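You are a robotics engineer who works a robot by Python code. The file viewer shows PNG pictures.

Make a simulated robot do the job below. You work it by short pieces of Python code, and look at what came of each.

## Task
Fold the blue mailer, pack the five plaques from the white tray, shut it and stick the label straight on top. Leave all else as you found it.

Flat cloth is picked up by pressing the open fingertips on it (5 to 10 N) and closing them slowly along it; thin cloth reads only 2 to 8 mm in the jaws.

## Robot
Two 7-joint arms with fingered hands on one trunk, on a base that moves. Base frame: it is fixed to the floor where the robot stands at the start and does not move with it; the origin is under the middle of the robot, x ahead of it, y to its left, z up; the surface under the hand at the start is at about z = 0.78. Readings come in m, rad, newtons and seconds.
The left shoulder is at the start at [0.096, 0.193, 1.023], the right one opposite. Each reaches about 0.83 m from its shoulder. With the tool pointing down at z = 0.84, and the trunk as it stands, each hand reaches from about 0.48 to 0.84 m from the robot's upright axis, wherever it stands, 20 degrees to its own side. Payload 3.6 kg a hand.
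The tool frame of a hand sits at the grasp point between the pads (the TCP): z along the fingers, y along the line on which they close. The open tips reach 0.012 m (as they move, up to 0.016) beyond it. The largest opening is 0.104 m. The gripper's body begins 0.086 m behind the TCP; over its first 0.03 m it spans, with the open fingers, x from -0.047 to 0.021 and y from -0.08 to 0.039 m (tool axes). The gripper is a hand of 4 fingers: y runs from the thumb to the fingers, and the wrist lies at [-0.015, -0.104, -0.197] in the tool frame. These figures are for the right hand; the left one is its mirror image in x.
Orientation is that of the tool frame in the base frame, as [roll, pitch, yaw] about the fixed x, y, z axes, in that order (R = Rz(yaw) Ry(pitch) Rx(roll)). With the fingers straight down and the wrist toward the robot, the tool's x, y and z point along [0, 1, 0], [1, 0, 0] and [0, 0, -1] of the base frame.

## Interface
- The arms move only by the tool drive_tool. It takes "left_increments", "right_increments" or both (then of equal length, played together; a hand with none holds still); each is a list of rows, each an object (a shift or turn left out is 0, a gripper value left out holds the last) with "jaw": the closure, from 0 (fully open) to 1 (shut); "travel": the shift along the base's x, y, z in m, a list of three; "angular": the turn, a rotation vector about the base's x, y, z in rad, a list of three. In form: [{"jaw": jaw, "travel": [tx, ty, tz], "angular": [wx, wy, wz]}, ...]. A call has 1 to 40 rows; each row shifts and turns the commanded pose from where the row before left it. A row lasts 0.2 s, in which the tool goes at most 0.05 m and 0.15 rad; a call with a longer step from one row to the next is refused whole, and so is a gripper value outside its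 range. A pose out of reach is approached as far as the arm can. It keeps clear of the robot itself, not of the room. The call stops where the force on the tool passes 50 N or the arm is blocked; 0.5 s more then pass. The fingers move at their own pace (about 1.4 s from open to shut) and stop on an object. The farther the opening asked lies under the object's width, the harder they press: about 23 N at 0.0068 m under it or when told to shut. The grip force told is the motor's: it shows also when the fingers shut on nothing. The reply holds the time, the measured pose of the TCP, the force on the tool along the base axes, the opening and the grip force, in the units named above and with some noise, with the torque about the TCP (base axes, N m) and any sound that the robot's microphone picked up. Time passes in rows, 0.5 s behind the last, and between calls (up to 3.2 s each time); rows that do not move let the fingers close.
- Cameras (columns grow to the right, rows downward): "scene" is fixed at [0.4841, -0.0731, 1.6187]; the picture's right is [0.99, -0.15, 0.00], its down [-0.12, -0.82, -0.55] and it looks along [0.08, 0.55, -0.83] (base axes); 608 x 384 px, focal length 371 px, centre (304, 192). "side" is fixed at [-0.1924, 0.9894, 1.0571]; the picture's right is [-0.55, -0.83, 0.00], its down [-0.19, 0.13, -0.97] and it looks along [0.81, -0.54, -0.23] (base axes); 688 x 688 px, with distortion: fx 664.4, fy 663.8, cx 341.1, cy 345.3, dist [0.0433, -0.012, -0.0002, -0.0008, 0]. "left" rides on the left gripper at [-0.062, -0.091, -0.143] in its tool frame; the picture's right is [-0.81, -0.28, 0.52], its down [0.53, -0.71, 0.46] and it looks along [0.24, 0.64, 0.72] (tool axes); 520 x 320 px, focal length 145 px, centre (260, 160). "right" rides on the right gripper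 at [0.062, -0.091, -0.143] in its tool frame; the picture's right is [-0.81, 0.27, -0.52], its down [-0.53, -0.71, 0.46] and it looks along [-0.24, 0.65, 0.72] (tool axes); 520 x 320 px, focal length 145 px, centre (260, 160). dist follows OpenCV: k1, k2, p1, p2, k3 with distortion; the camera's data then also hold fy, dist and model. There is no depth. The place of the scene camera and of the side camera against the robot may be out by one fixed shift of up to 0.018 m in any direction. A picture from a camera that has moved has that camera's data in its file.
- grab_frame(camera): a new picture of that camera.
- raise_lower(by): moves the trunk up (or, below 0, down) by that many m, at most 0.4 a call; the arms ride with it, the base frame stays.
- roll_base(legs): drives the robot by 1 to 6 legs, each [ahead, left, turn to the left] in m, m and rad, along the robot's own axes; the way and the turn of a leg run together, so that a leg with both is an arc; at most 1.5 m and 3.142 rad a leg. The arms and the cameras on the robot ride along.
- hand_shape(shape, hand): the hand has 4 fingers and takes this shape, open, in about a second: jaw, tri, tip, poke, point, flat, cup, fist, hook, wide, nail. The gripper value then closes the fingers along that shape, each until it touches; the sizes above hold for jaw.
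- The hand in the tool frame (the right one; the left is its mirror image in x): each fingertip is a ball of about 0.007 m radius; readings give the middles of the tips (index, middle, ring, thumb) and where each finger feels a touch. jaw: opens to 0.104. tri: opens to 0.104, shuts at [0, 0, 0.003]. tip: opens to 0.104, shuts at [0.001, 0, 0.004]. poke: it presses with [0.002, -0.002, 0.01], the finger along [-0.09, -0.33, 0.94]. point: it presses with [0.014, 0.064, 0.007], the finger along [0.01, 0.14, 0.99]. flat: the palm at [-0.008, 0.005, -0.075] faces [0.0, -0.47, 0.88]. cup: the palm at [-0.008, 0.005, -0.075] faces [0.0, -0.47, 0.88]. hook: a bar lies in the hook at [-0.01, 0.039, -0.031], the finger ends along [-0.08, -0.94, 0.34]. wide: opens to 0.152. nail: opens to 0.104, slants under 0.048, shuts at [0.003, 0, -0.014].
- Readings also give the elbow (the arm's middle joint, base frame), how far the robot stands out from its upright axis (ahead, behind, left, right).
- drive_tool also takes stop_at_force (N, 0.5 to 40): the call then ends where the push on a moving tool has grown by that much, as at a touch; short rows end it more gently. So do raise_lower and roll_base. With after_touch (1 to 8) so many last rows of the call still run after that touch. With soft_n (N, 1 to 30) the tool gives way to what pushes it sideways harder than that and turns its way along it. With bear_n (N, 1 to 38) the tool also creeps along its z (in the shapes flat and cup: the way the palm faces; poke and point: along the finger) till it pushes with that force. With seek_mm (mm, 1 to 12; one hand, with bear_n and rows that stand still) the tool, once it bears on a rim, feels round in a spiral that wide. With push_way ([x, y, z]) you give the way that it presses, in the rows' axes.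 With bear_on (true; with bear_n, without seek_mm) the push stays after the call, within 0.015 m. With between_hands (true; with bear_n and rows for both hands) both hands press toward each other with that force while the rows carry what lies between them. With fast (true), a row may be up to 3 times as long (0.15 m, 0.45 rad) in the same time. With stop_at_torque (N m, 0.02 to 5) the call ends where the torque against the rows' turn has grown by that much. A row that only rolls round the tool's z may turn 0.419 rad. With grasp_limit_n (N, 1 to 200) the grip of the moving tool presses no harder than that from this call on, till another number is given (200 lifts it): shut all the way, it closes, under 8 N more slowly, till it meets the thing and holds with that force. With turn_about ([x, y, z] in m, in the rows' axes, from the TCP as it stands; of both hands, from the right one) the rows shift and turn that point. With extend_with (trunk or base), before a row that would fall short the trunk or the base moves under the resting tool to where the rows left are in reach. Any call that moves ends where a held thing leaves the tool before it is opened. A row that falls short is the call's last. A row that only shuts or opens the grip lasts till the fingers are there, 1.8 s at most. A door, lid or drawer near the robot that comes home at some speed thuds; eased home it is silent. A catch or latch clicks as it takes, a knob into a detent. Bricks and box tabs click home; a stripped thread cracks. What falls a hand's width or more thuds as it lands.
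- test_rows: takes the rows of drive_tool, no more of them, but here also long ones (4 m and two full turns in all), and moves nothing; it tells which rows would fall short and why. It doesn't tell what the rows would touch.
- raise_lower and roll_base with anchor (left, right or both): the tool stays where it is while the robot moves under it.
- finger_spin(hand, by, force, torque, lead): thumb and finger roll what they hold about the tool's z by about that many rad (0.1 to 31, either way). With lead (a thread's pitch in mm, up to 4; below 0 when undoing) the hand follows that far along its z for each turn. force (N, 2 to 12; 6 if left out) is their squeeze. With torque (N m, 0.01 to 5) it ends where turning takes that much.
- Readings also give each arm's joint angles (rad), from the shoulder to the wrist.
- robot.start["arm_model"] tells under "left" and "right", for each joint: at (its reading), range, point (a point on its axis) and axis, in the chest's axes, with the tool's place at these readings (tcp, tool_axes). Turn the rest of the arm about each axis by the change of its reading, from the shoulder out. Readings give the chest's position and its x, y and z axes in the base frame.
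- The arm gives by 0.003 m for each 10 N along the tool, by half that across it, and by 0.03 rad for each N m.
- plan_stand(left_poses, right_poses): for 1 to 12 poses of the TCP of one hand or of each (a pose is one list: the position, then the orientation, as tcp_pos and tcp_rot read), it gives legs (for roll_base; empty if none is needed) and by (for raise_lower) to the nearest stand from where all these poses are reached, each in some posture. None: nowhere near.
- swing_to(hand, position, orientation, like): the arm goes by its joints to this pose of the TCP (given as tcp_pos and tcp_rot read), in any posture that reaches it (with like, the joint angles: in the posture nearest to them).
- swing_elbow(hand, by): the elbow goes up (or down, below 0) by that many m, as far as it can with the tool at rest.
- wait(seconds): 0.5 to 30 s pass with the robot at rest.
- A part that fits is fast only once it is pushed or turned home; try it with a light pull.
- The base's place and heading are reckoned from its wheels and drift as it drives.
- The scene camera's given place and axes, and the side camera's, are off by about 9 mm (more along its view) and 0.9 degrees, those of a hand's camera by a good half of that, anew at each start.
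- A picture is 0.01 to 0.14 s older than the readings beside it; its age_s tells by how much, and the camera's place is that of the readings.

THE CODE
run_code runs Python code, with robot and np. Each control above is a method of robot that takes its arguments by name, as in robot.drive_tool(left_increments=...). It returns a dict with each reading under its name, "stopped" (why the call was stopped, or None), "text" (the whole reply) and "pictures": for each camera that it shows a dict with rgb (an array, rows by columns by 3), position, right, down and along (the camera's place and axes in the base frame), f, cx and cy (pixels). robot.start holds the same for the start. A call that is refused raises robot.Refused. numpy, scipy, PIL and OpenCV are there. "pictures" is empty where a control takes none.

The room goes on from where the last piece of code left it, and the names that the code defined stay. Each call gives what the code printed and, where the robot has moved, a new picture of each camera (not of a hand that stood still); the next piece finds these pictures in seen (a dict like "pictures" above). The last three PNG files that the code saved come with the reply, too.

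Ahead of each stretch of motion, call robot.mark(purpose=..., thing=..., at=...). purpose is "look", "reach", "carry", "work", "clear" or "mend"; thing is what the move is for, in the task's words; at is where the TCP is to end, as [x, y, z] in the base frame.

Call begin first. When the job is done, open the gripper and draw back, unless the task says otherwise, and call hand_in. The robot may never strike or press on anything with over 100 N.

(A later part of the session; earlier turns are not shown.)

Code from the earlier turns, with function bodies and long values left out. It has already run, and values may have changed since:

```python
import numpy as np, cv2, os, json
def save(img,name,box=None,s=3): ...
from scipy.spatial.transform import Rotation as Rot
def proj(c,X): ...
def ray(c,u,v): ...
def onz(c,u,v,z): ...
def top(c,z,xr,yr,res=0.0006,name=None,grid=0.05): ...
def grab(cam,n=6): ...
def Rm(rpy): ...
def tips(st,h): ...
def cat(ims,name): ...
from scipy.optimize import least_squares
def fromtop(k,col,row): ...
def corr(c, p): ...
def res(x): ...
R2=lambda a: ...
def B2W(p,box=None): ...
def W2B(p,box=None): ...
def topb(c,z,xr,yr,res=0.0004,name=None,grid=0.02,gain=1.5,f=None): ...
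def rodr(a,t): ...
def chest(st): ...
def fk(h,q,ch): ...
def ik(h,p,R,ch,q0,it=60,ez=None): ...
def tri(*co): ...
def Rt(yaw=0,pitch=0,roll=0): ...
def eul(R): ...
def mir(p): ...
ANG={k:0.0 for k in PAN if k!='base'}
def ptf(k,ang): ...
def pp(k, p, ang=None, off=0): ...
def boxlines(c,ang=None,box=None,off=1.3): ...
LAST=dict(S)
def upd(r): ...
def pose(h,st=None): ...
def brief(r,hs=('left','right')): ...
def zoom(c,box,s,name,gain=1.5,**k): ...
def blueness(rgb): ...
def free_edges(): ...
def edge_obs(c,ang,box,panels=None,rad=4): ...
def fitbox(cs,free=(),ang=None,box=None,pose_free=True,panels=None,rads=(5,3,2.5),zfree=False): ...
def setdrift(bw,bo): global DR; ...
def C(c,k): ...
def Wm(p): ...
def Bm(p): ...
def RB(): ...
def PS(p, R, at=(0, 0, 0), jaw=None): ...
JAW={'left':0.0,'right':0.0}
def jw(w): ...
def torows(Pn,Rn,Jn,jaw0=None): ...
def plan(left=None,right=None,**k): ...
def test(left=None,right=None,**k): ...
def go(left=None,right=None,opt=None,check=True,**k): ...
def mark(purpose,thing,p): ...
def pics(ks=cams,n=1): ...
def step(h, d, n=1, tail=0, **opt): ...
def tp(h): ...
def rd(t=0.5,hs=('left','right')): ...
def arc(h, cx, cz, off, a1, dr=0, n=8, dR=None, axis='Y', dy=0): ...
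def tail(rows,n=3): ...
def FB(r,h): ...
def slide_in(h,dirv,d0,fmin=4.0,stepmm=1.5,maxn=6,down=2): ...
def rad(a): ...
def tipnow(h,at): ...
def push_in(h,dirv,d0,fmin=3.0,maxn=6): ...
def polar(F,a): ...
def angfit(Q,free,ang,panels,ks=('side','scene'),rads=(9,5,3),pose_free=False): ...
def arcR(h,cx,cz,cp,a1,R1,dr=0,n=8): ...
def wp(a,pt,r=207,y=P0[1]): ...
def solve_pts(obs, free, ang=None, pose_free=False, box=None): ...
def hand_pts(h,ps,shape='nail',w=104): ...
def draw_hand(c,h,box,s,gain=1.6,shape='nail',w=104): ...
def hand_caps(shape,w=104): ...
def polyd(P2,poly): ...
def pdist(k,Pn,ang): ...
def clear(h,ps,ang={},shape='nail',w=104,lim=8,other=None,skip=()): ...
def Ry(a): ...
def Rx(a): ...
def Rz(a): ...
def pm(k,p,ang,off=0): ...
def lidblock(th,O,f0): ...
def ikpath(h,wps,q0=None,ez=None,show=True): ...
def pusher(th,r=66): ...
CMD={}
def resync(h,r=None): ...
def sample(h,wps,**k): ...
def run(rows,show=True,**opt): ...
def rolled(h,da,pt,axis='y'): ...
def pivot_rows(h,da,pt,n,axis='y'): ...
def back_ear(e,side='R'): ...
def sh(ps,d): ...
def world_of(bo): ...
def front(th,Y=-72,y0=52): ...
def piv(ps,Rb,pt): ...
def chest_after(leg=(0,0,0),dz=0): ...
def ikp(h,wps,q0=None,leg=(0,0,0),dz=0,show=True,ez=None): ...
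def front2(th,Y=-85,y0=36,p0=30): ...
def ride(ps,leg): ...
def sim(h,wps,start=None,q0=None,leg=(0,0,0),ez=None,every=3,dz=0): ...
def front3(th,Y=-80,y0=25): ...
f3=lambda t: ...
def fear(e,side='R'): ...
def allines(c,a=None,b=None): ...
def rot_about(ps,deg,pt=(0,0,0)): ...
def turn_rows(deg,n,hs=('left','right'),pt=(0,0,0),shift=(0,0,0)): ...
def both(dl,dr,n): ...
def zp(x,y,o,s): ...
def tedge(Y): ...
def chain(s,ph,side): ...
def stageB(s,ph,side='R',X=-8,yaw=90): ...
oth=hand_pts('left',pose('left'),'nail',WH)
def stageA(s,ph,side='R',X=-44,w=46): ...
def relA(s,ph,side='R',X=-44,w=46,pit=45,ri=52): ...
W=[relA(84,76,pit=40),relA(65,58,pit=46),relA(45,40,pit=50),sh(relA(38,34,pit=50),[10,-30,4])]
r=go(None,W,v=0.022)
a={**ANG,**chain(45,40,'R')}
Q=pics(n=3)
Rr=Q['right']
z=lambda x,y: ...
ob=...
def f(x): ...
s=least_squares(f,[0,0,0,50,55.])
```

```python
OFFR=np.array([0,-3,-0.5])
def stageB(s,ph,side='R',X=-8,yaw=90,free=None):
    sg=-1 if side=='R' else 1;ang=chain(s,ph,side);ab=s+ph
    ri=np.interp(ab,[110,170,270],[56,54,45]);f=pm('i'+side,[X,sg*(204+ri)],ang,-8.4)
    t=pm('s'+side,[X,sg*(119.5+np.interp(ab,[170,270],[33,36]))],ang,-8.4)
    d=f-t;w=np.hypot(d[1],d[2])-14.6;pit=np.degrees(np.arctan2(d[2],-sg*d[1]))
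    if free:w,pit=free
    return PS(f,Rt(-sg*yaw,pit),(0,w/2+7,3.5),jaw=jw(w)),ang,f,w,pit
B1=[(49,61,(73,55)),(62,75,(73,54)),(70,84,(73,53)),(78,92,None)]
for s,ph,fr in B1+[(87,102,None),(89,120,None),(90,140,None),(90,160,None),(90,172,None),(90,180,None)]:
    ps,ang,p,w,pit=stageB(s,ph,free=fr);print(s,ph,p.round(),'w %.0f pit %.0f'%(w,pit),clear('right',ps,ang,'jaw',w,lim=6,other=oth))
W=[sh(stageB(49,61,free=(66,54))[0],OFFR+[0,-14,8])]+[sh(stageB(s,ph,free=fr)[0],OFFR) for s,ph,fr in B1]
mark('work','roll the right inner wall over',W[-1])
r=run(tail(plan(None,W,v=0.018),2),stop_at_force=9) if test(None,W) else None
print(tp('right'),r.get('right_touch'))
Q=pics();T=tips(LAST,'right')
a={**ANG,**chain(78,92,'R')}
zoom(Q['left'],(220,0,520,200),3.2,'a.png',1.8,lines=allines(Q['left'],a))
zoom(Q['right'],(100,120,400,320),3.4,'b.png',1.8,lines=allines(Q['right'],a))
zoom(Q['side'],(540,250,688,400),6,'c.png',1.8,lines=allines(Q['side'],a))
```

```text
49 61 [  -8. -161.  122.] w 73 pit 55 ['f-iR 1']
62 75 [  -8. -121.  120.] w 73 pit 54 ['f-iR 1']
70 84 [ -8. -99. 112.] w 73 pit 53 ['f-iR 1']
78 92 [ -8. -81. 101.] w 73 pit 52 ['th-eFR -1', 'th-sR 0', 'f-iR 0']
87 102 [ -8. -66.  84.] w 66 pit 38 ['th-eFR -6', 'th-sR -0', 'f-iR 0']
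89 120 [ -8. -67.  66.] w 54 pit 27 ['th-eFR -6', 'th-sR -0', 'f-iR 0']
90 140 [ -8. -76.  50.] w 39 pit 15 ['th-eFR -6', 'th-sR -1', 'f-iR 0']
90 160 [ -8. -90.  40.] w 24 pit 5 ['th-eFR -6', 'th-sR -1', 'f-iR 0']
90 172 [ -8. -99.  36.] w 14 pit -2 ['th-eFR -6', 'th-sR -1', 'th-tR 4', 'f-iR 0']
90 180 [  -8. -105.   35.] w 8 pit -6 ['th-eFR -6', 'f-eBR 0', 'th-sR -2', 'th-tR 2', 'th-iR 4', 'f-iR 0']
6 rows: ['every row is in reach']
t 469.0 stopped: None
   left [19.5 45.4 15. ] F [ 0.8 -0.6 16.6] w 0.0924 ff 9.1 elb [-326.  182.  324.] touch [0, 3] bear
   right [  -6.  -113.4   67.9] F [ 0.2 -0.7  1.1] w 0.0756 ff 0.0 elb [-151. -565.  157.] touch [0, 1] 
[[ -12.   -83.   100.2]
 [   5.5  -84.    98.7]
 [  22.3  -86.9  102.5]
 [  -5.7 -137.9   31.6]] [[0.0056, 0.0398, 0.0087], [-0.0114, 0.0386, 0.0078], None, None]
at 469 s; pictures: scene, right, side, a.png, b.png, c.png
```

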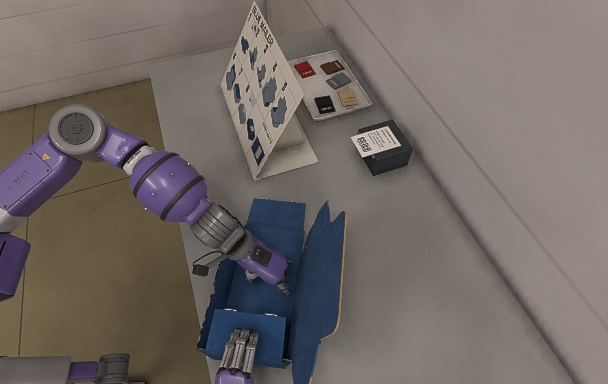

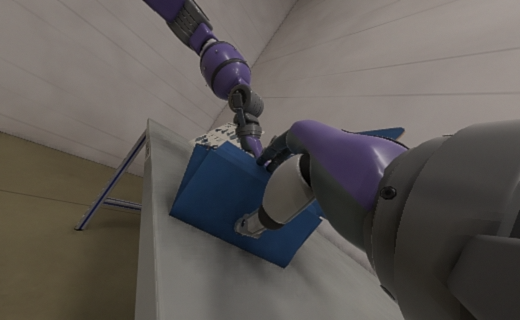

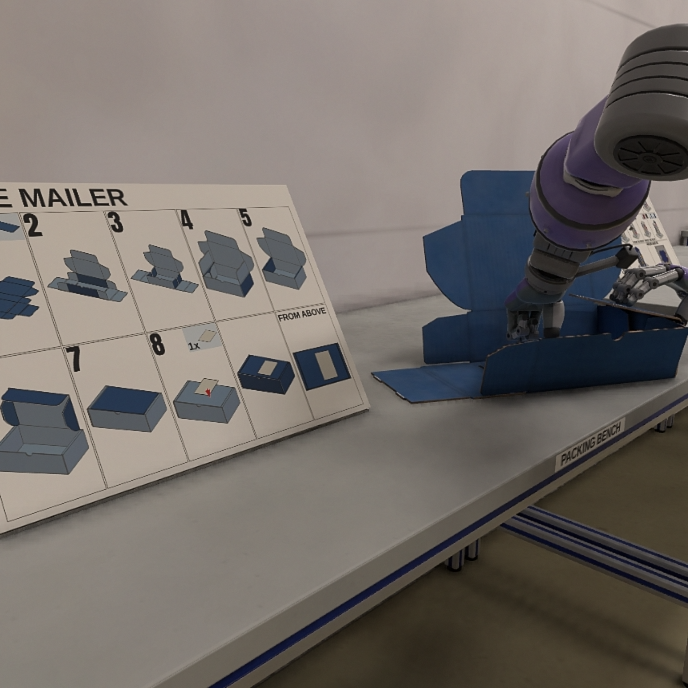

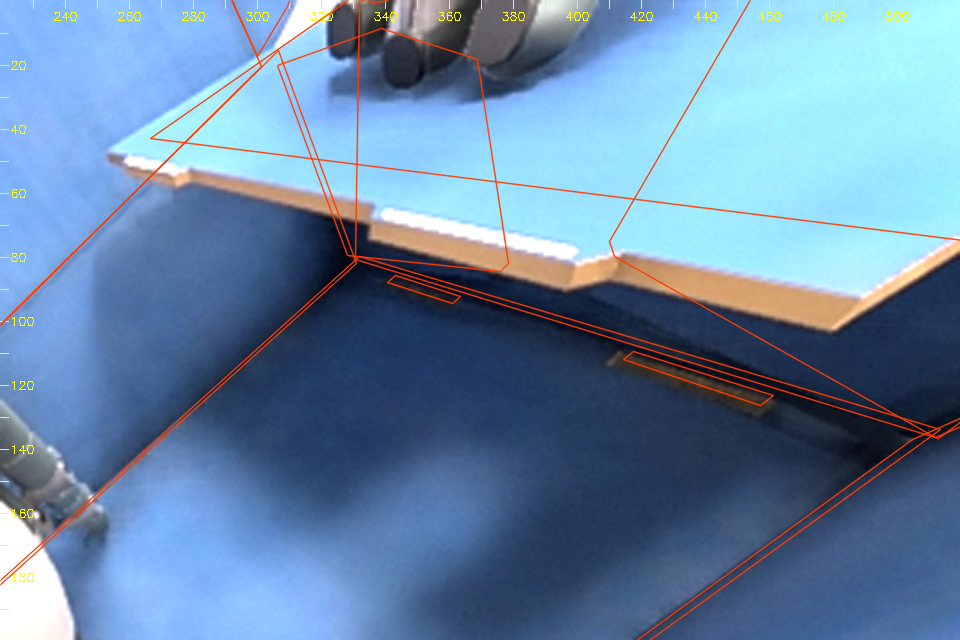

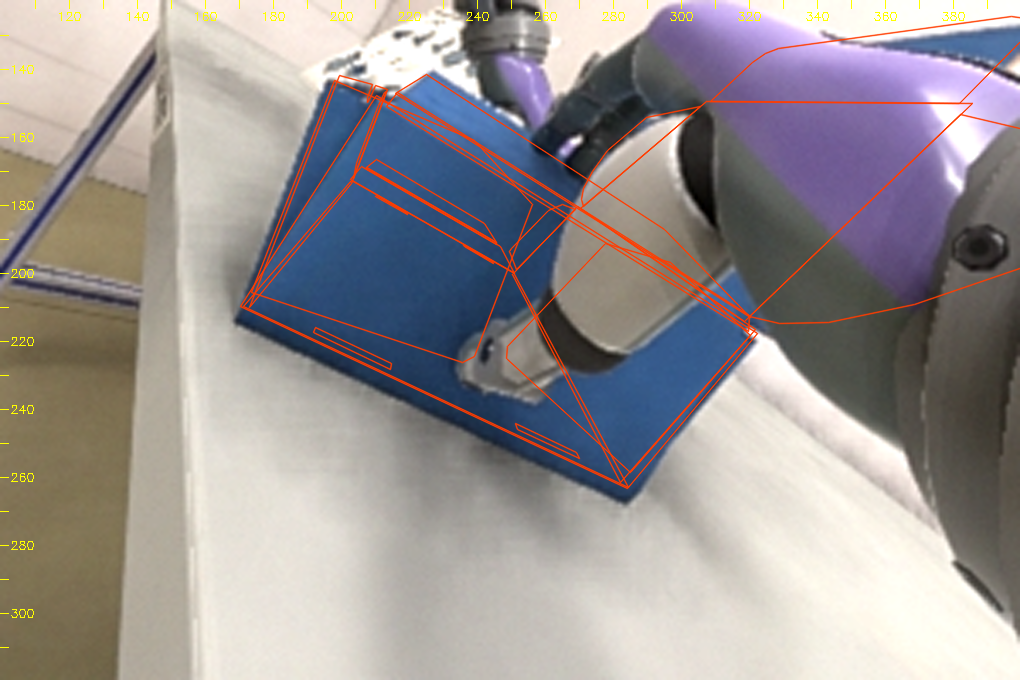

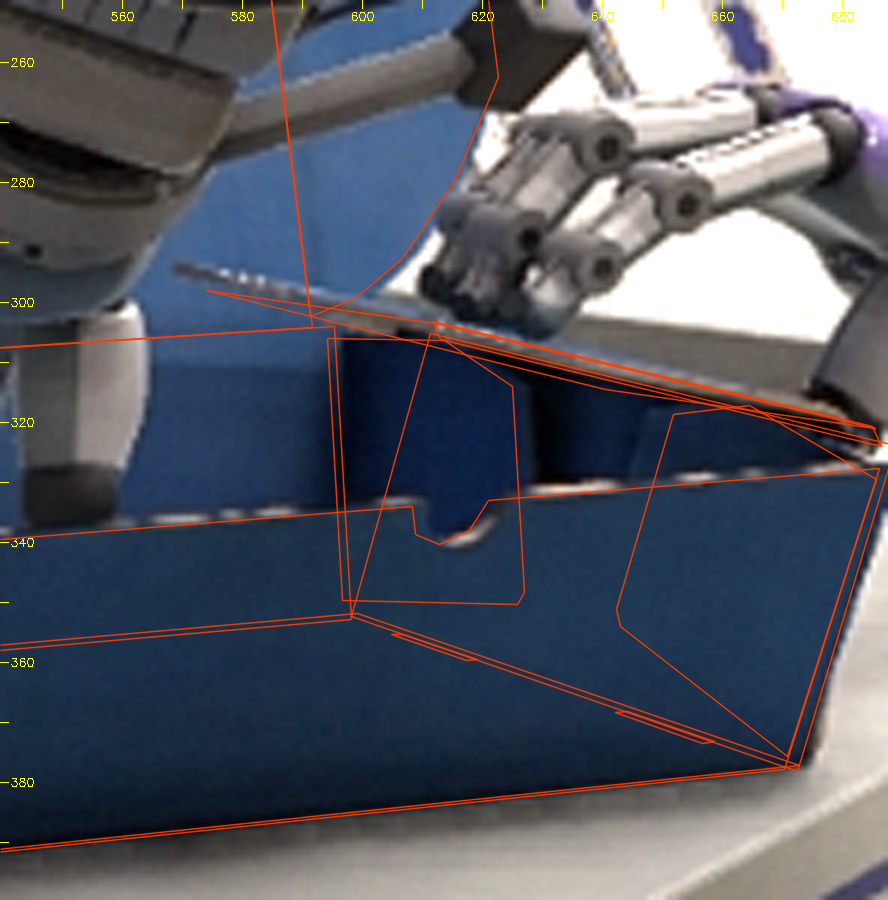

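```python
def stageB(s,ph,side='R',X=-8,yaw=90,free=None,r0=47,h0=36):
    sg=-1 if side=='R' else 1;ang=chain(s,ph,side);ab=s+ph
    ri=np.interp(ab,[110,170,270],[r0+2,r0,r0-8]);f=pm('i'+side,[X,sg*(204+ri)],ang,-8.4)
    t=pm('s'+side,[X,sg*(119.5+np.interp(ab,[170,270],[h0,h0+3]))],ang,-8.4)
    d=f-t;w=np.hypot(d[1],d[2])-14.6;pit=np.degrees(np.arctan2(d[2],-sg*d[1]))
    if free:w,pit=free
    return PS(f,Rt(-sg*yaw,pit),(0,w/2+7,3.5),jaw=jw(w)),ang,f,w,pit
print(stageB(84,85)[2:],stageB(87,89)[2:])
ps=stageB(87,89);r=run(tail(plan(None,[sh(ps[0],OFFR)],n=4),3));print(tp('right'),r.get('right_touch'),r.get('right_mean force'))
AN={**chain(87,89,'R')};othR=hand_pts('right',pose('right'),'jaw',ps[3])
resync('left')
THL=(0,-52,3)
lp=pose('left')
N1=[sh((lp[0],lp[1],None),[0,0,25]),PS([-45,42,97],Rt(-5),THL),PS([-108,32,92],Rt(0),THL),PS([-106,32,69],Rt(0),THL),PS([-90,32,69],Rt(0),THL)]
IL=(0,58,2.6)
N2=[PS([-100,34,74],Rt(0),THL),PS([-98,45,105],Rt(0),THL,jaw=0),PS([60,200,160],Rt(0,5,-30),IL),PS([140,203,170],Rt(0,8,-42),IL),PS([140,160,168],Rt(0,8,-42),IL)]
N3=[PS([94,160,172],Rt(0,8,-42),IL)]
Pn,Rn,Jn=sample('left',N1+N2)
BD=np.array([[0.420,0.539,0.78],[0.564,0.569,1.045]]);BD=(DR[0]@BD.T).T+DR[1];BDs=Bm(np.linspace(BD[0],BD[1],20));print(BDs[[0,-1]].round())
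for i in range(len(Pn)):
    ps=(Pn[i],Rn[i].as_matrix());P_,R_,N_=hand_pts('left',ps,'nail',100)
    print(i,Bm(Pn[i]).round(),clear('left',ps,AN,'nail',104*(1-Jn[i]),lim=8,other=othR,skip=('base',)),'board %.0f'%(np.linalg.norm(P_[:,None]-BDs[None],axis=2)-R_[:,None]).min())
print(test(N1+N2+N3,None))
for B in(77,88,92):print(B,pm('wL',[[220,177],[245,177],[192,159]],{'B':B}).round())
q=sim('left',N1+N2+N3,every=5)
```

```text
(array([ -8.        , -79.57014468, 101.41316137]), np.float64(68.81705540944078), np.float64(51.39589989981982)) (array([ -8.        , -73.81192704,  95.81076198]), np.float64(66.59382964676058), np.float64(46.422189708683284))
t 470.8 stopped: None
   left [19.5 45.4 15. ] F [ 0.7 -0.2 16.7] w 0.0924 ff 8.9 elb [-326.  182.  324.] touch [0, 3] bear
   right [  -8.6 -107.    65.5] F [ 0.1 -0.6  1.3] w 0.0698 ff 0.1 elb [-142. -561.  184.] touch [0] 
[[ -14.8  -76.2   92.4]
 [   2.8  -77.5   93.3]
 [  19.   -77.4   95.5]
 [  -8.  -133.7   33.5]] [[0.0061, 0.0374, 0.0073], None, None, None] [-0.01, -0.59, 1.35]
[[-77. 336.  -0.]
 [ 55. 402. 265.]]
0 [19. 45. 10.] ['idx-B -7', 'idx-table 0'] board 249
1 [19. 45. 30.] ['idx-B -3'] board 254
2 [19. 45. 54.] ['idx-B 3'] board 264
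3 [14. 41. 85.] [] board 279
4 [  6.  37. 100.] [] board 290
5 [-27.  34.  99.] [] board 292
6 [-56.  32.  95.] [] board 289
7 [-48.  32.  72.] ['th-F 5'] board 285
8 [-48.  38.  87.] [] board 282
9 [-45.  51. 114.] [] board 273
10 [-42.  80. 127.] [] board 241
11 [-36. 119. 138.] [] board 198
12 [-28. 157. 147.] [] board 155
13 [-15. 187. 153.] [] board 119
14 [  2. 201. 157.] [] board 98
15 [ 34. 207. 161.] [] board 82
16 [ 67. 209. 163.] [] board 58
17 [ 82. 204. 164.] [] board 44
18 [ 85. 187. 163.] [] board 57
19 [ 82. 162. 162.] ['idx-wL -7', 'mid-wL 7'] board 78
20 rows: ['left hand would fall short: row 16 (row 16: joint 2 at its end (1 is at the shoulder); short by 0.018 m and 0.052 rad; another posture of the arm reaches the last pose; with extend_with the robot looks for a place from which the rows are in reach)']
False
77 [[113. 177. 141.]
 [121. 177. 164.]
 [104. 159. 114.]]
88 [[ 85. 177. 145.]
 [ 89. 177. 170.]
 [ 82. 159. 117.]]
92 [[ 75. 177. 145.]
 [ 77. 177. 170.]
 [ 74. 159. 117.]]
   0 [19. 45. 10.] q [-0.53  2.38  0.84  1.65  1.51 -0.52  0.56] err 0.0 dq 0.02 elb [-323.  183.  326.] d 0.451
   5 [-31.  34.  99.] q [-0.23  2.29  0.8   1.93  1.43 -0.75  0.88] err 0.0 dq 0.17 elb [-374.  194.  378.] d 0.391
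  10 [-41.  88. 130.] q [-0.17  2.1   0.8   1.84  1.71 -0.74  0.55] err 0.0 dq 0.25 elb [-423.  223.  356.] d 0.411
  15 [ 53. 209. 162.] q [-0.73  2.37  1.21  0.54  2.74 -1.18 -0.47] err 0.0 dq 0.45 elb [-312.  184.  287.] d 0.594
  16 [ 80. 207. 164.] q [-0.79  2.43  1.27  0.36  2.81 -1.19 -0.48] err 56.4 dq 0.18 elb [-296.  172.  278.] d 0.601
  17 [ 85. 183. 163.] q [-0.83  2.54  1.27  0.28  2.83 -1.27 -0.49] err 6.2 dq 0.10 elb [-273.  149.  270.] d 0.602
  20 [ 36. 162. 166.] q [-0.67  2.19  1.19  0.98  2.74 -0.97 -0.35] err 0.0 dq 0.17 elb [-361.  215.  293.] d 0.557
at 471 s; pictures: scene, right, side
```

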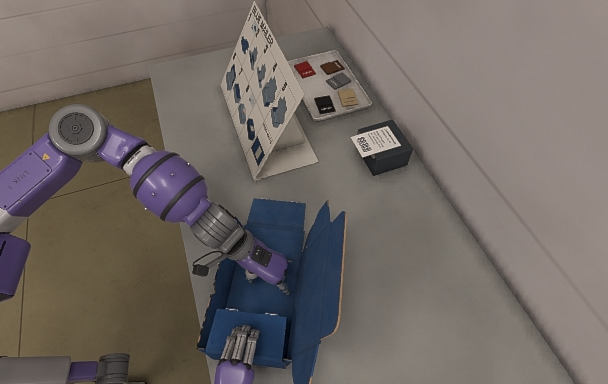

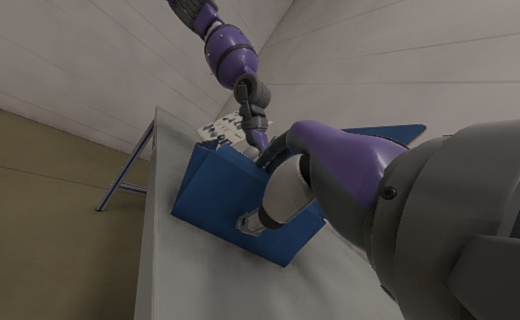

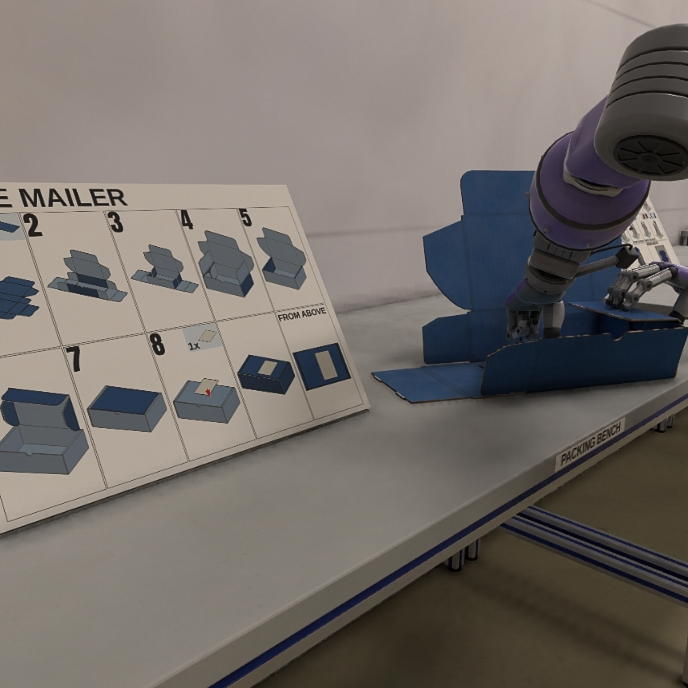

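```python
N1=[sh((lp[0],lp[1],None),[-4,0,25]),PS([-45,42,97],Rt(-5),THL),PS([-110,32,92],Rt(0),THL),PS([-108,32,69],Rt(0),THL),PS([-88,32,69],Rt(0),THL)]
TIL=np.array([-1.6,29,-13.5]);Rh=Rt(0,18)
e=pm('wL',[[277,163]],{})
print('wing top edge',e.round())
N2=[PS([-102,33,72],Rt(0),THL),PS([-102,42,108],Rt(0,3),THL),PS([70,150,205],Rt(0,15),TIL,jaw=jw(44)),PS(e+[24,2,22],Rh,TIL),PS(e+[16,2,-14],Rh,TIL)]
Pn,Rn,Jn=sample('left',N1+N2)
for i in range(len(Pn)):
    ps=(Pn[i],Rn[i].as_matrix());P_,R_,N_=hand_pts('left',ps,'nail',104*(1-Jn[i]))
    c=clear('left',ps,AN,'nail',104*(1-Jn[i]),lim=6,other=othR,skip=('base',))
    if c:print(i,Bm(Pn[i]).round(),c)
print('board %.0f'%(np.linalg.norm(P_[:,None]-BDs[None],axis=2)-R_[:,None]).min())
assert test(N1+N2,None)
mark('work','set the front wall upright',N1[-1])
r=run(plan(N1[:4],None,v=0.03),show=False);r=run(plan(N1[4:],None,n=4))
Q=pics(('side','left','scene'))
a={**ANG,**AN,'F':87}
zoom(Q['side'],(420,250,688,420),4,'c.png',1.8,lines=allines(Q['side'],a))
zoom(Q['scene'],(170,180,370,384),4.5,'a.png',1.6,lines=allines(Q['scene'],a))
```

```text
wing top edge [131. 163. 194.]
0 [19. 45. 10.] ['idx-B -7', 'idx-table 0']
1 [17. 46. 30.] ['idx-B -0']
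19 [124. 167. 159.] ['mid-wL -7']
board 177
19 rows: ['every row is in reach']
  >> ['stopped in row 3 (left hand): the held thing left the tool; the commanded pose is now the measured one']
t 473.2 stopped: None
   left [-35.4  31.9  72.8] F [0.9 0.5 1. ] w 0.0931 ff 0.0 elb [-368.  197.  367.] touch [3] 
   right [  -7.2 -107.6   66.5] F [-0.1 -0.1  1.7] w 0.0685 ff 0.1 elb [-140. -563.  186.] touch [0, 1]
at 473 s; pictures: scene, left, side, c.png, a.png
```

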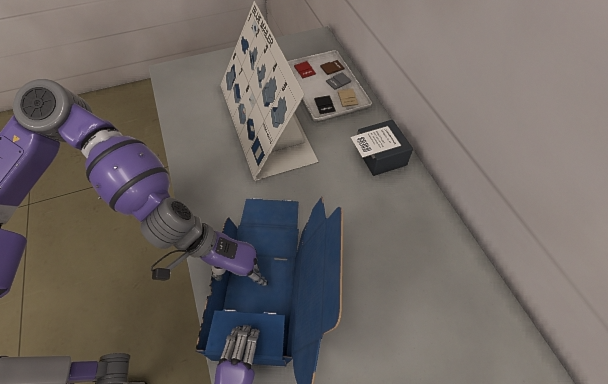

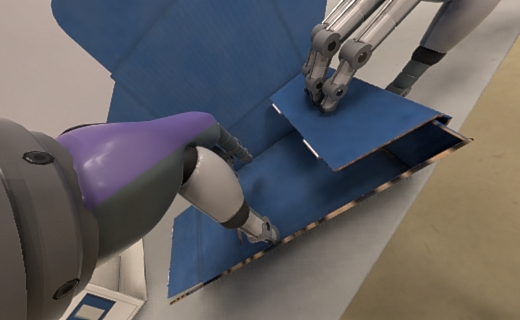

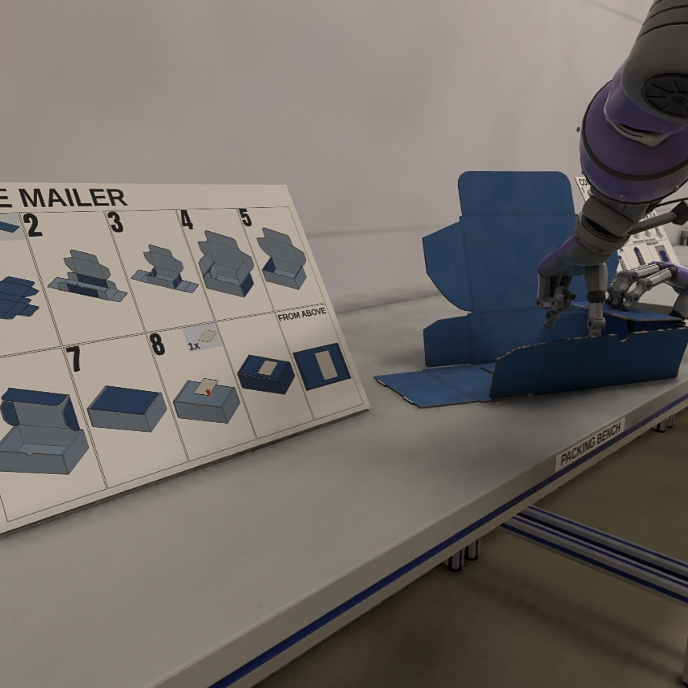

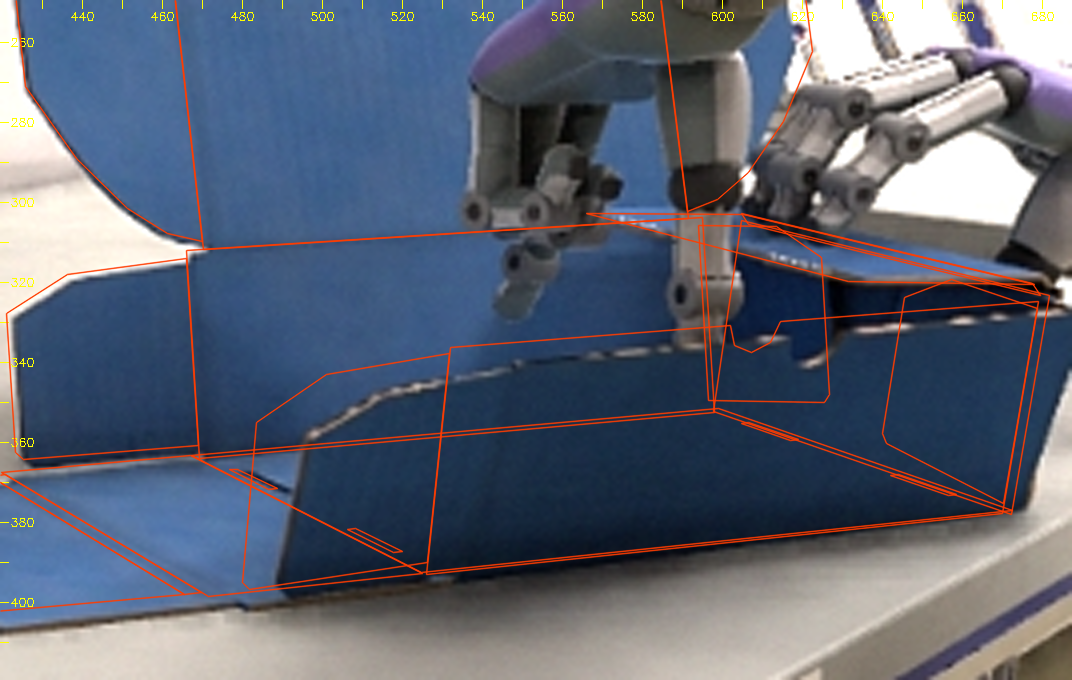

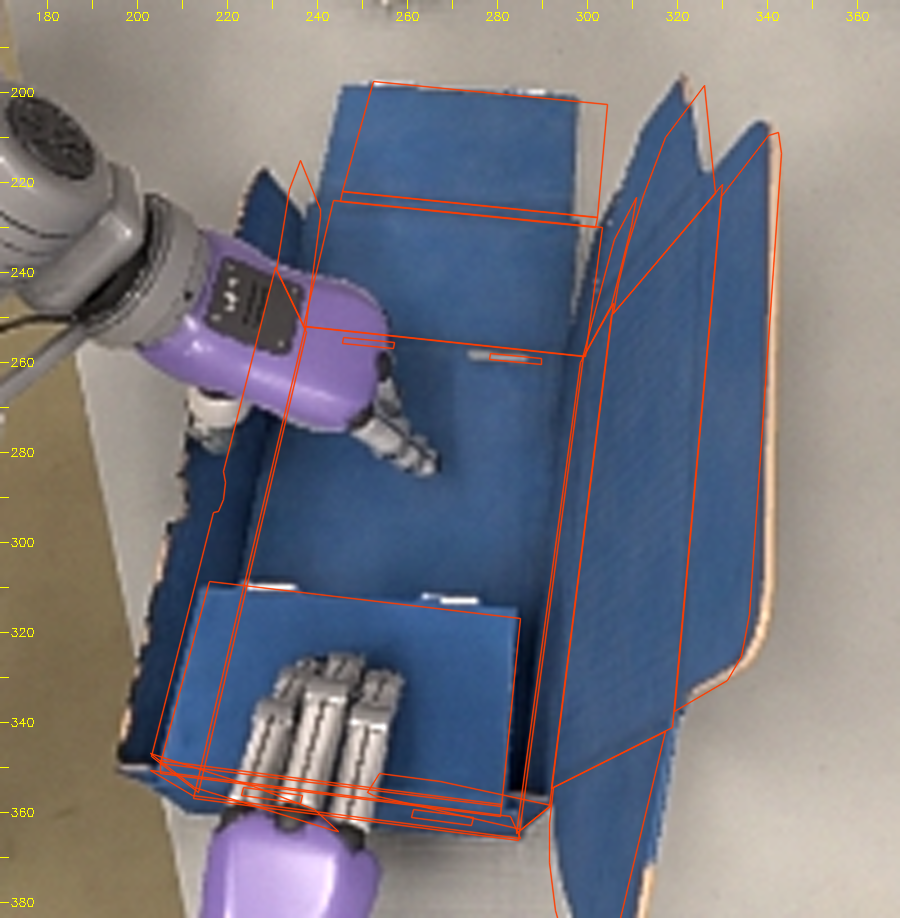

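```python
def must(r):
    if r['stopped']:raise RuntimeError(r['stopped'])
    return r
Q=pics(n=2)
a={**ANG,**AN,'F':75}
a1,b1=fitbox([Q['left']],free=['F','B'],ang=a,panels=['sL','iL','tL','F','eFL','lid','wL','wR','eBL'],rads=(12,7,4,3))
a2,b2=fitbox([Q['side'],Q['scene']],free=['F','B'],ang=a,panels=['sL','iL','tL','F','eFL','lid','wL','wR','eBL','tuck'],rads=(9,5,3))
zoom(Q['left'],(140,0,520,320),2.7,'a.png',1.5,lines=allines(Q['left'],a2,b2))
zoom(Q['right'],(100,100,400,320),3.4,'b.png',1.8,lines=allines(Q['right'],a2,b2))
```

```text
fit n [46] rms 0.36 dxy,yaw,z [-1.39  2.86  2.76  0.  ] {'F': np.float64(101.2), 'B': np.float64(76.1)}
fit n [123, 161] rms 0.76 dxy,yaw,z [-3.72  0.35  2.56  0.  ] {'F': np.float64(77.5), 'B': np.float64(76.9)}
at 473 s; pictures: a.png, b.png
```

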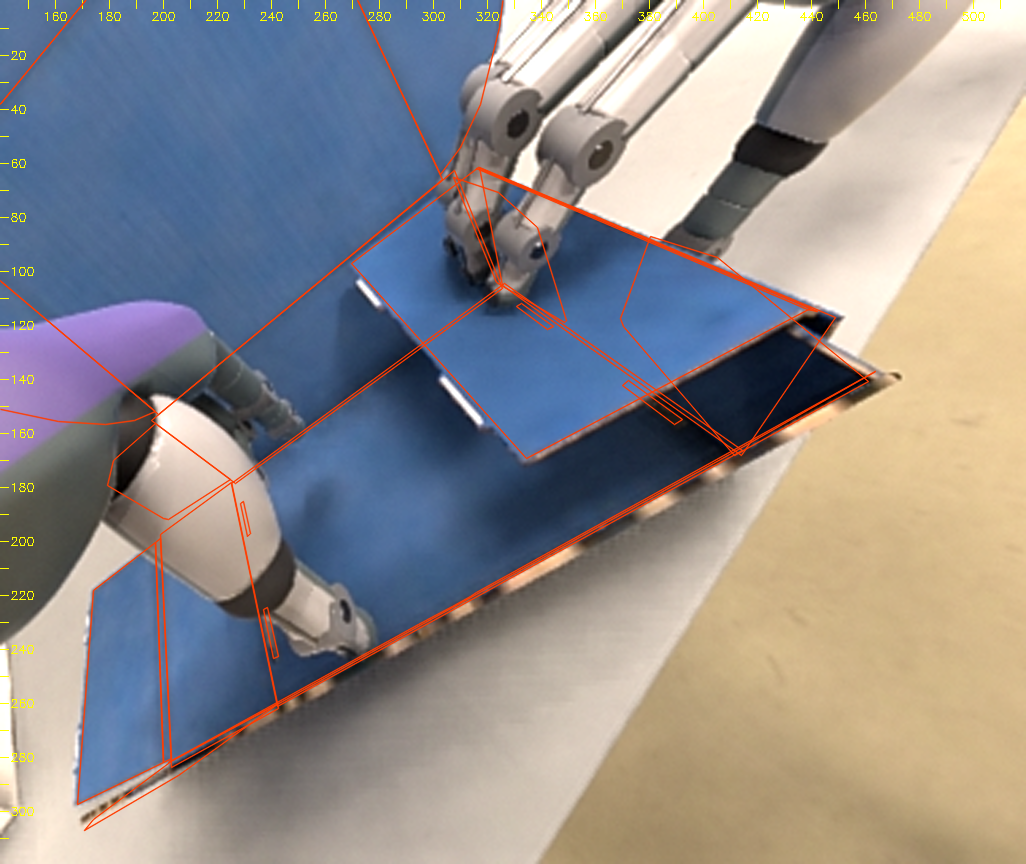

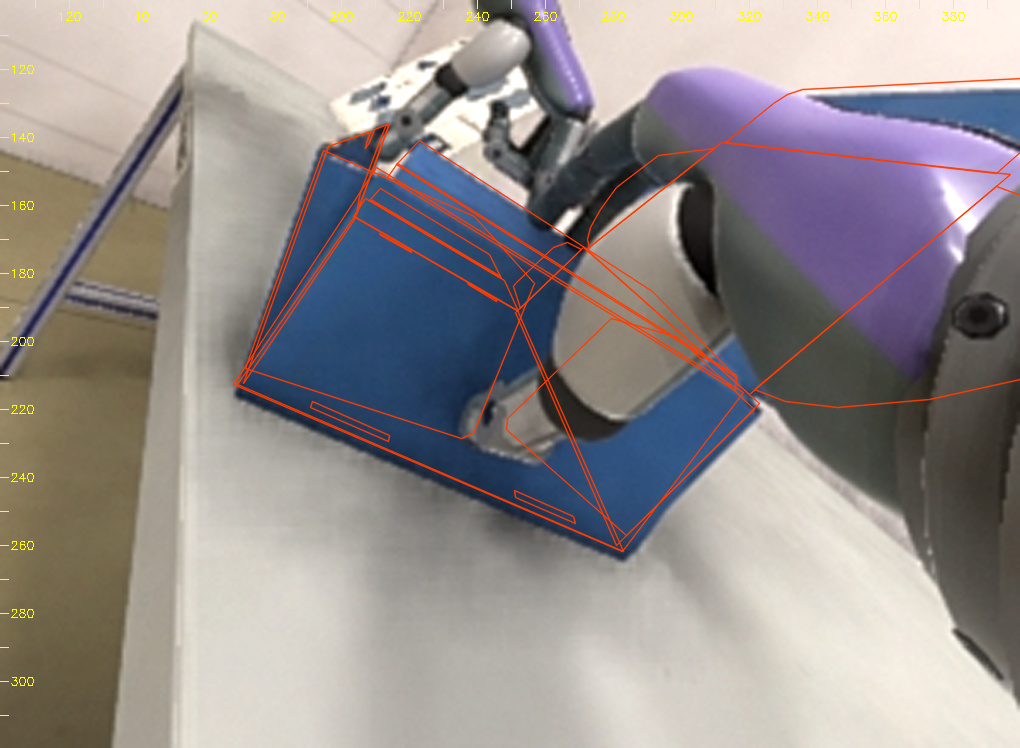

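```python
BOX=b2;ANG.update(F=77.5,B=77);OFFR=np.array([0,-2,-0.5])
resync('left');print(tp('right'))
mark('work','roll the right inner wall over',stageB(89,112)[0])
def show_state(a,nm='',ks=('left','side','right')):
    global Q
    Q=pics()
    zoom(Q['left'],(240,20,520,220),3.6,'a.png',1.6,lines=allines(Q['left'],a))
    zoom(Q['right'],(120,100,400,320),3.6,'b.png',1.8,lines=allines(Q['right'],a))
    zoom(Q['side'],(540,250,688,400),6,'c.png',1.8)
XR=-6
rows=plan([sh(CMD['left']+(None,),[22,8,8])],[sh(stageB(88,97,X=XR)[0],OFFR),sh(stageB(89,106,X=XR)[0],OFFR)],v=0.008)
r=run(tail(rows,3));print(tp('right'),r.get('right_touch'),r.get('right_mean force'))
show_state({**ANG,**chain(89,106,'R')})
a2,b2=fitbox([Q['side'],Q['scene']],free=['F','B'],panels=['sL','iL','tL','F','eFL','lid','wL','wR','eBL','tuck'],rads=(9,5,3))
```

```text
[[ -14.   -76.    92.6]
 [   5.2  -77.4   93.8]
 [  20.7  -78.5   96.5]
 [  -8.9 -133.4   34.4]]
  >> ['stopped in row 7 (right hand): the held thing left the tool; the commanded pose is now the measured one']
t 475.1 stopped: stopped in row 7 (right hand): the held thing left the tool; the commanded pose is now the measured one
   left [-10.3  42.4  81.4] F [0.1 0.1 0.3] w 0.0939 ff 0.0 elb [-346.  204.  370.] touch [] 
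   right [  -6.2 -103.5   64.7] F [-0.7  0.5  5.4] w 0.0578 ff 0.1 elb [-146. -536.  231.] touch [0, 1] 
[[ -12.1  -71.4   82.5]
 [   4.7  -72.3   83. ]
 [  21.6  -74.6   86.4]
 [  -5.6 -130.9   41.8]] [[0.0062, 0.0315, 0.0082], [-0.0124, 0.0323, 0.0078], None, None] [-0.55, 0.64, 5.39]
fit n [124, 159] rms 0.76 dxy,yaw,z [ 0.63 -0.01  0.24  0.  ] {'F': np.float64(77.6), 'B': np.float64(77.2)}
at 475 s; pictures: scene, right, left, side, a.png, b.png, c.png
```

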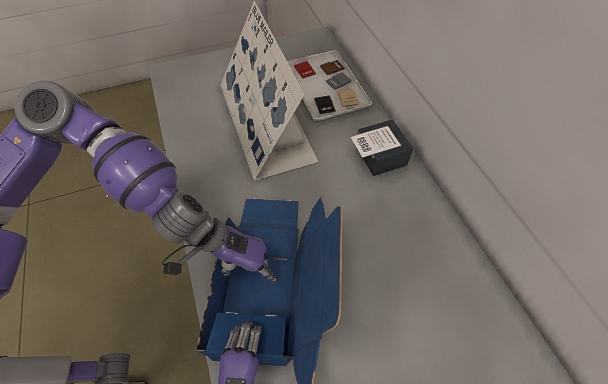

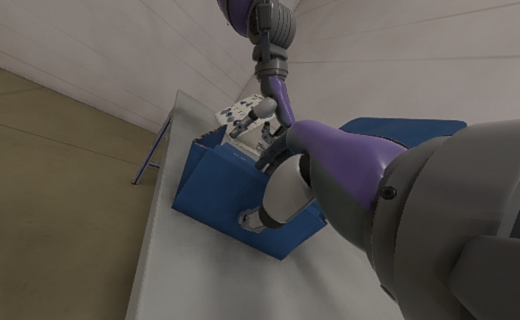

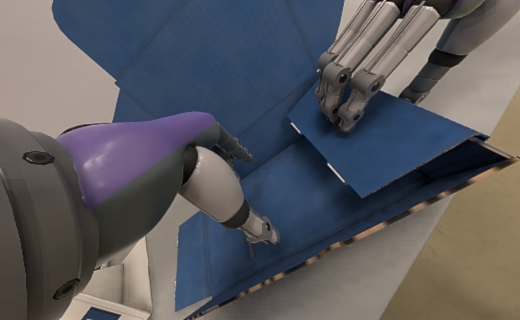

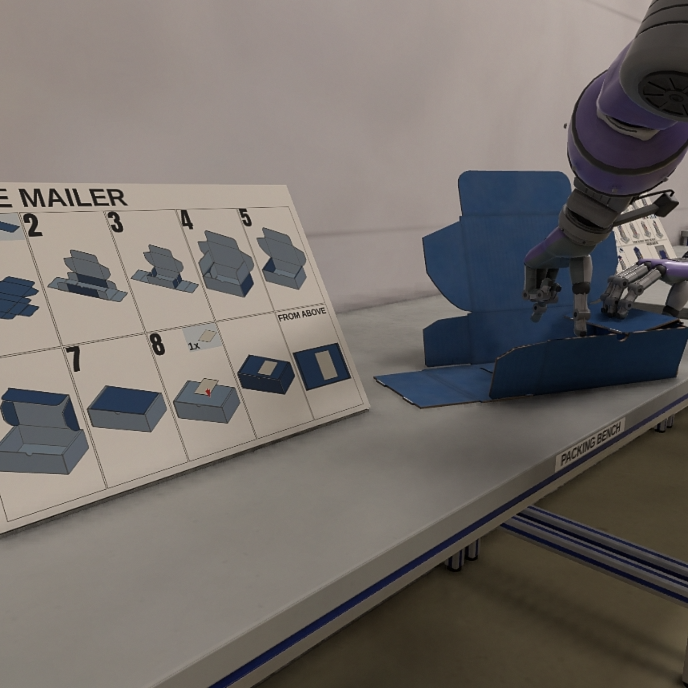

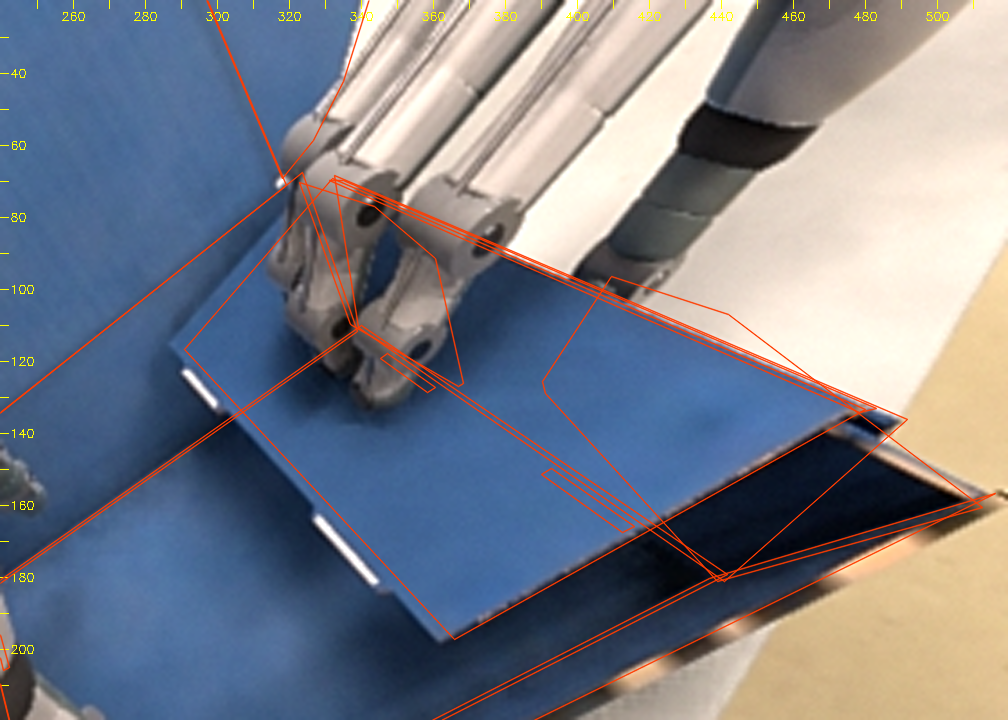

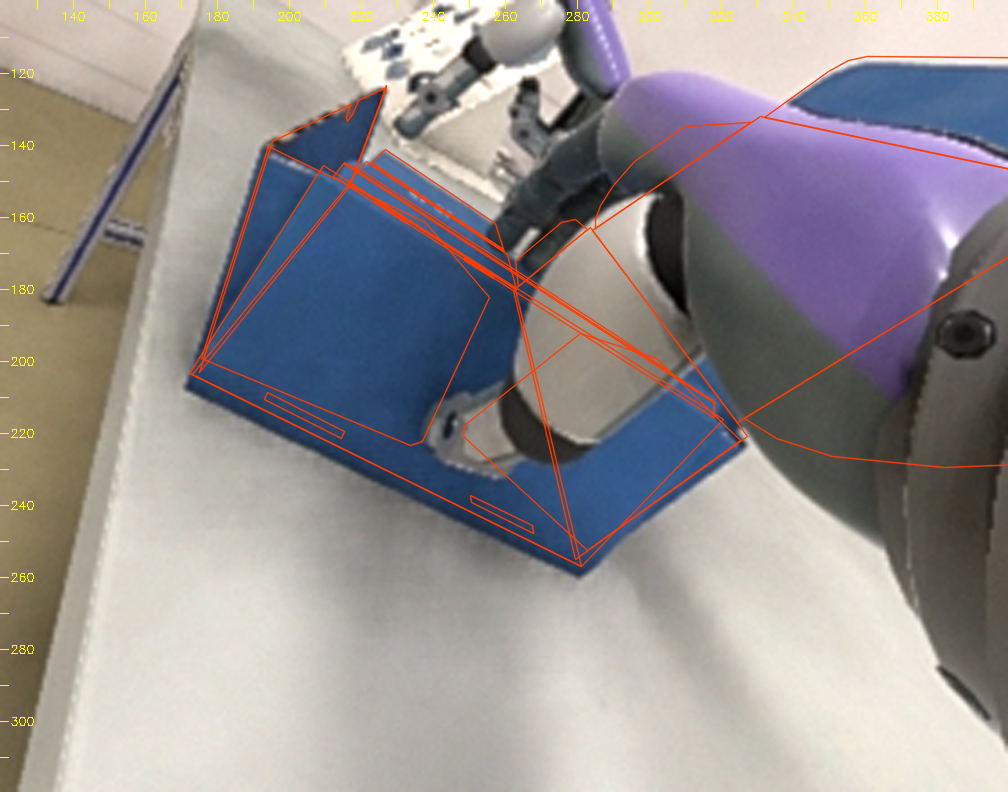

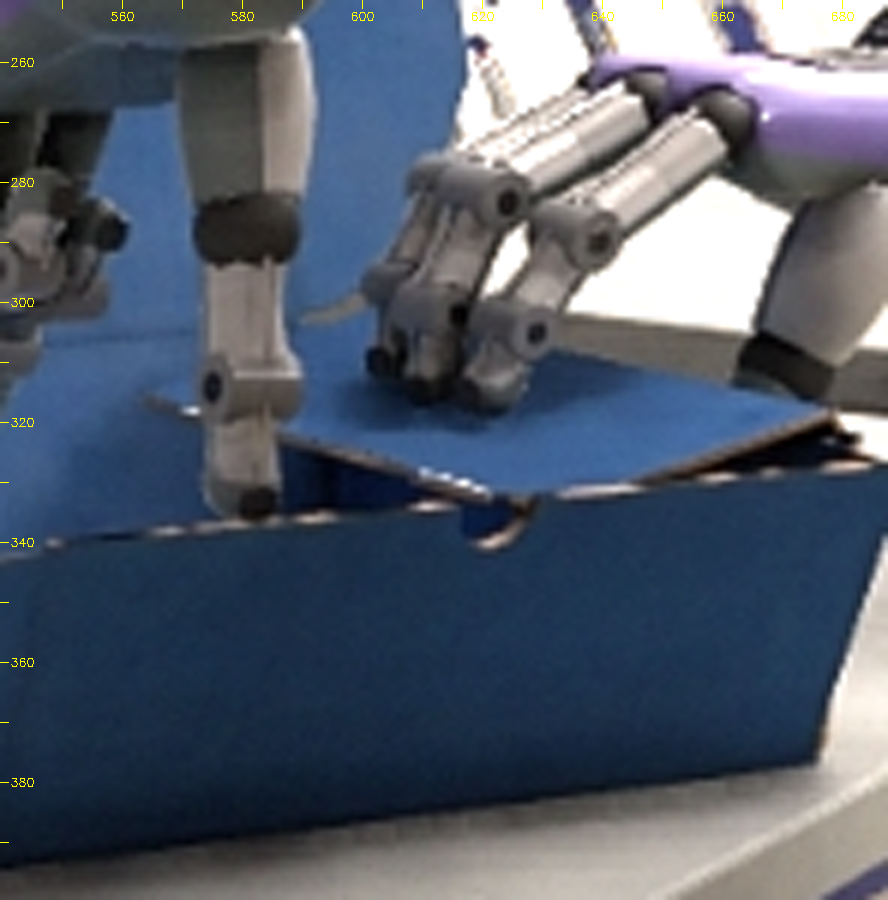

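```python
import re
_run=run
def run(rows,show=True,**opt):
    # as before, but goes on when the robot only thinks that a held thing left the hand
    rows={k:[dict(q) for q in v] for k,v in rows.items()}
    while True:
        n=len(next(iter(rows.values())));c0={k.split('_')[0]:CMD[k.split('_')[0]] for k in rows};j0=dict(JAW)
        r=_run(rows,show=False,**opt) if n<=40 else _run(rows,show=False,**opt)
        m=re.search(r'stopped in row (\d+).*held thing left',r['stopped'] or '')
        if not m or n>40 or opt.get('bear_n') or KEEP[0]:break
        i=int(m.group(1));new={}
        for k,v in rows.items():
            h=k.split('_')[0];p,R=c0[h];j=j0[h]
            for q in v[:min(i+1,n)]:
                p=p+np.array(q.get('travel',[0,0,0]));R=Rot.from_rotvec(q.get('angular',[0,0,0])).as_matrix()@R;j=q.get('jaw',j)
            d=p-CMD[h][0];w=Rot.from_matrix(R@CMD[h][1].T).as_rotvec();first=dict(travel=(d/3).tolist(),angular=(w/3).tolist())
            new[k]=[dict(first),dict(first),dict(first,**({'jaw':j} if j!=j0[h] else {}))]+v[i+1:]
        rows=new
    if show:
        print('t',r['time_s'],'stopped:',r['stopped'])
        for h in('left','right'):print('  ',h,Bm(pose(h)[0]).round(1),'F',FB(r,h).round(1),'w',r[h+'_gripper_width'],'ff',r[h+'_finger_force'],'touch',[i for i,t in enumerate(r.get(h+'_touch') or []) if t],'bear' if h+'_still pressing with' in r else '')
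    return r
KEEP=[False]
BOX=b2;resync('left');resync('right')
AN=chain(92,101,'R');othR=hand_pts('right',pose('right'),'jaw',58)
R25=Rt(0,25)
N1=[PS([-75,22,100],Rt(0,12),THL),PS([-112,-15,96],R25,THL),PS([-111,-25,68],R25,THL)]
N1b=[PS([-86,-25,69],R25,THL)]
Pn,Rn,Jn=sample('left',N1+N1b)
for i in range(len(Pn)):print(i,Bm(Pn[i]).round(),clear('left',(Pn[i],Rn[i].as_matrix()),AN,'nail',96,lim=8,other=othR,skip=('base',)))
assert test(N1+N1b,None)
mark('work','set the front wall upright',N1b[-1])
r=must(run(plan(N1,None,v=0.03),show=False));r=run(tail(plan(N1b,None,n=6),2));print(tp('left'),r.get('right_mean force'))
show_state({**ANG,**AN,'F':87})
a2,b2=fitbox([Q['side'],Q['scene']],free=['F','B'],ang={'F':86},panels=['sL','iL','tL','F','eFL','lid','wL','wR','eBL','tuck'],rads=(9,5,3))
```

```text
0 [-11.  42.  81.] []
1 [-13.  37.  95.] []
2 [-19.  29. 109.] []
3 [-31.  16. 116.] []
4 [-55.  -2. 120.] []
5 [-66. -17. 119.] []
6 [-64. -26.  93.] []
7 [-40. -25.  94.] ['th-F -6']
7 rows: ['every row is in reach']
t 479.2 stopped: None
   left [-38.9 -25.   92. ] F [-0.6 -0.   0.2] w 0.094 ff 0.0 touch [3] 
   right [  -7.  -103.8   64.2] F [ 0.6 -0.   2.5] w 0.0588 ff 0.0 touch [0, 1] 
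[[  7.6 -24.7 108.3]
 [-61.8 -16.4 133.3]
 [-68.8  -1.  140.2]
 [-85.3 -24.6  67.2]] [0.54, -0.13, 2.53]
fit n [129, 160] rms 0.73 dxy,yaw,z [ 1.03 -0.29 -0.26  0.  ] {'F': np.float64(87.8), 'B': np.float64(77.5)}
at 479 s; pictures: scene, left, side, a.png, b.png, c.png
```

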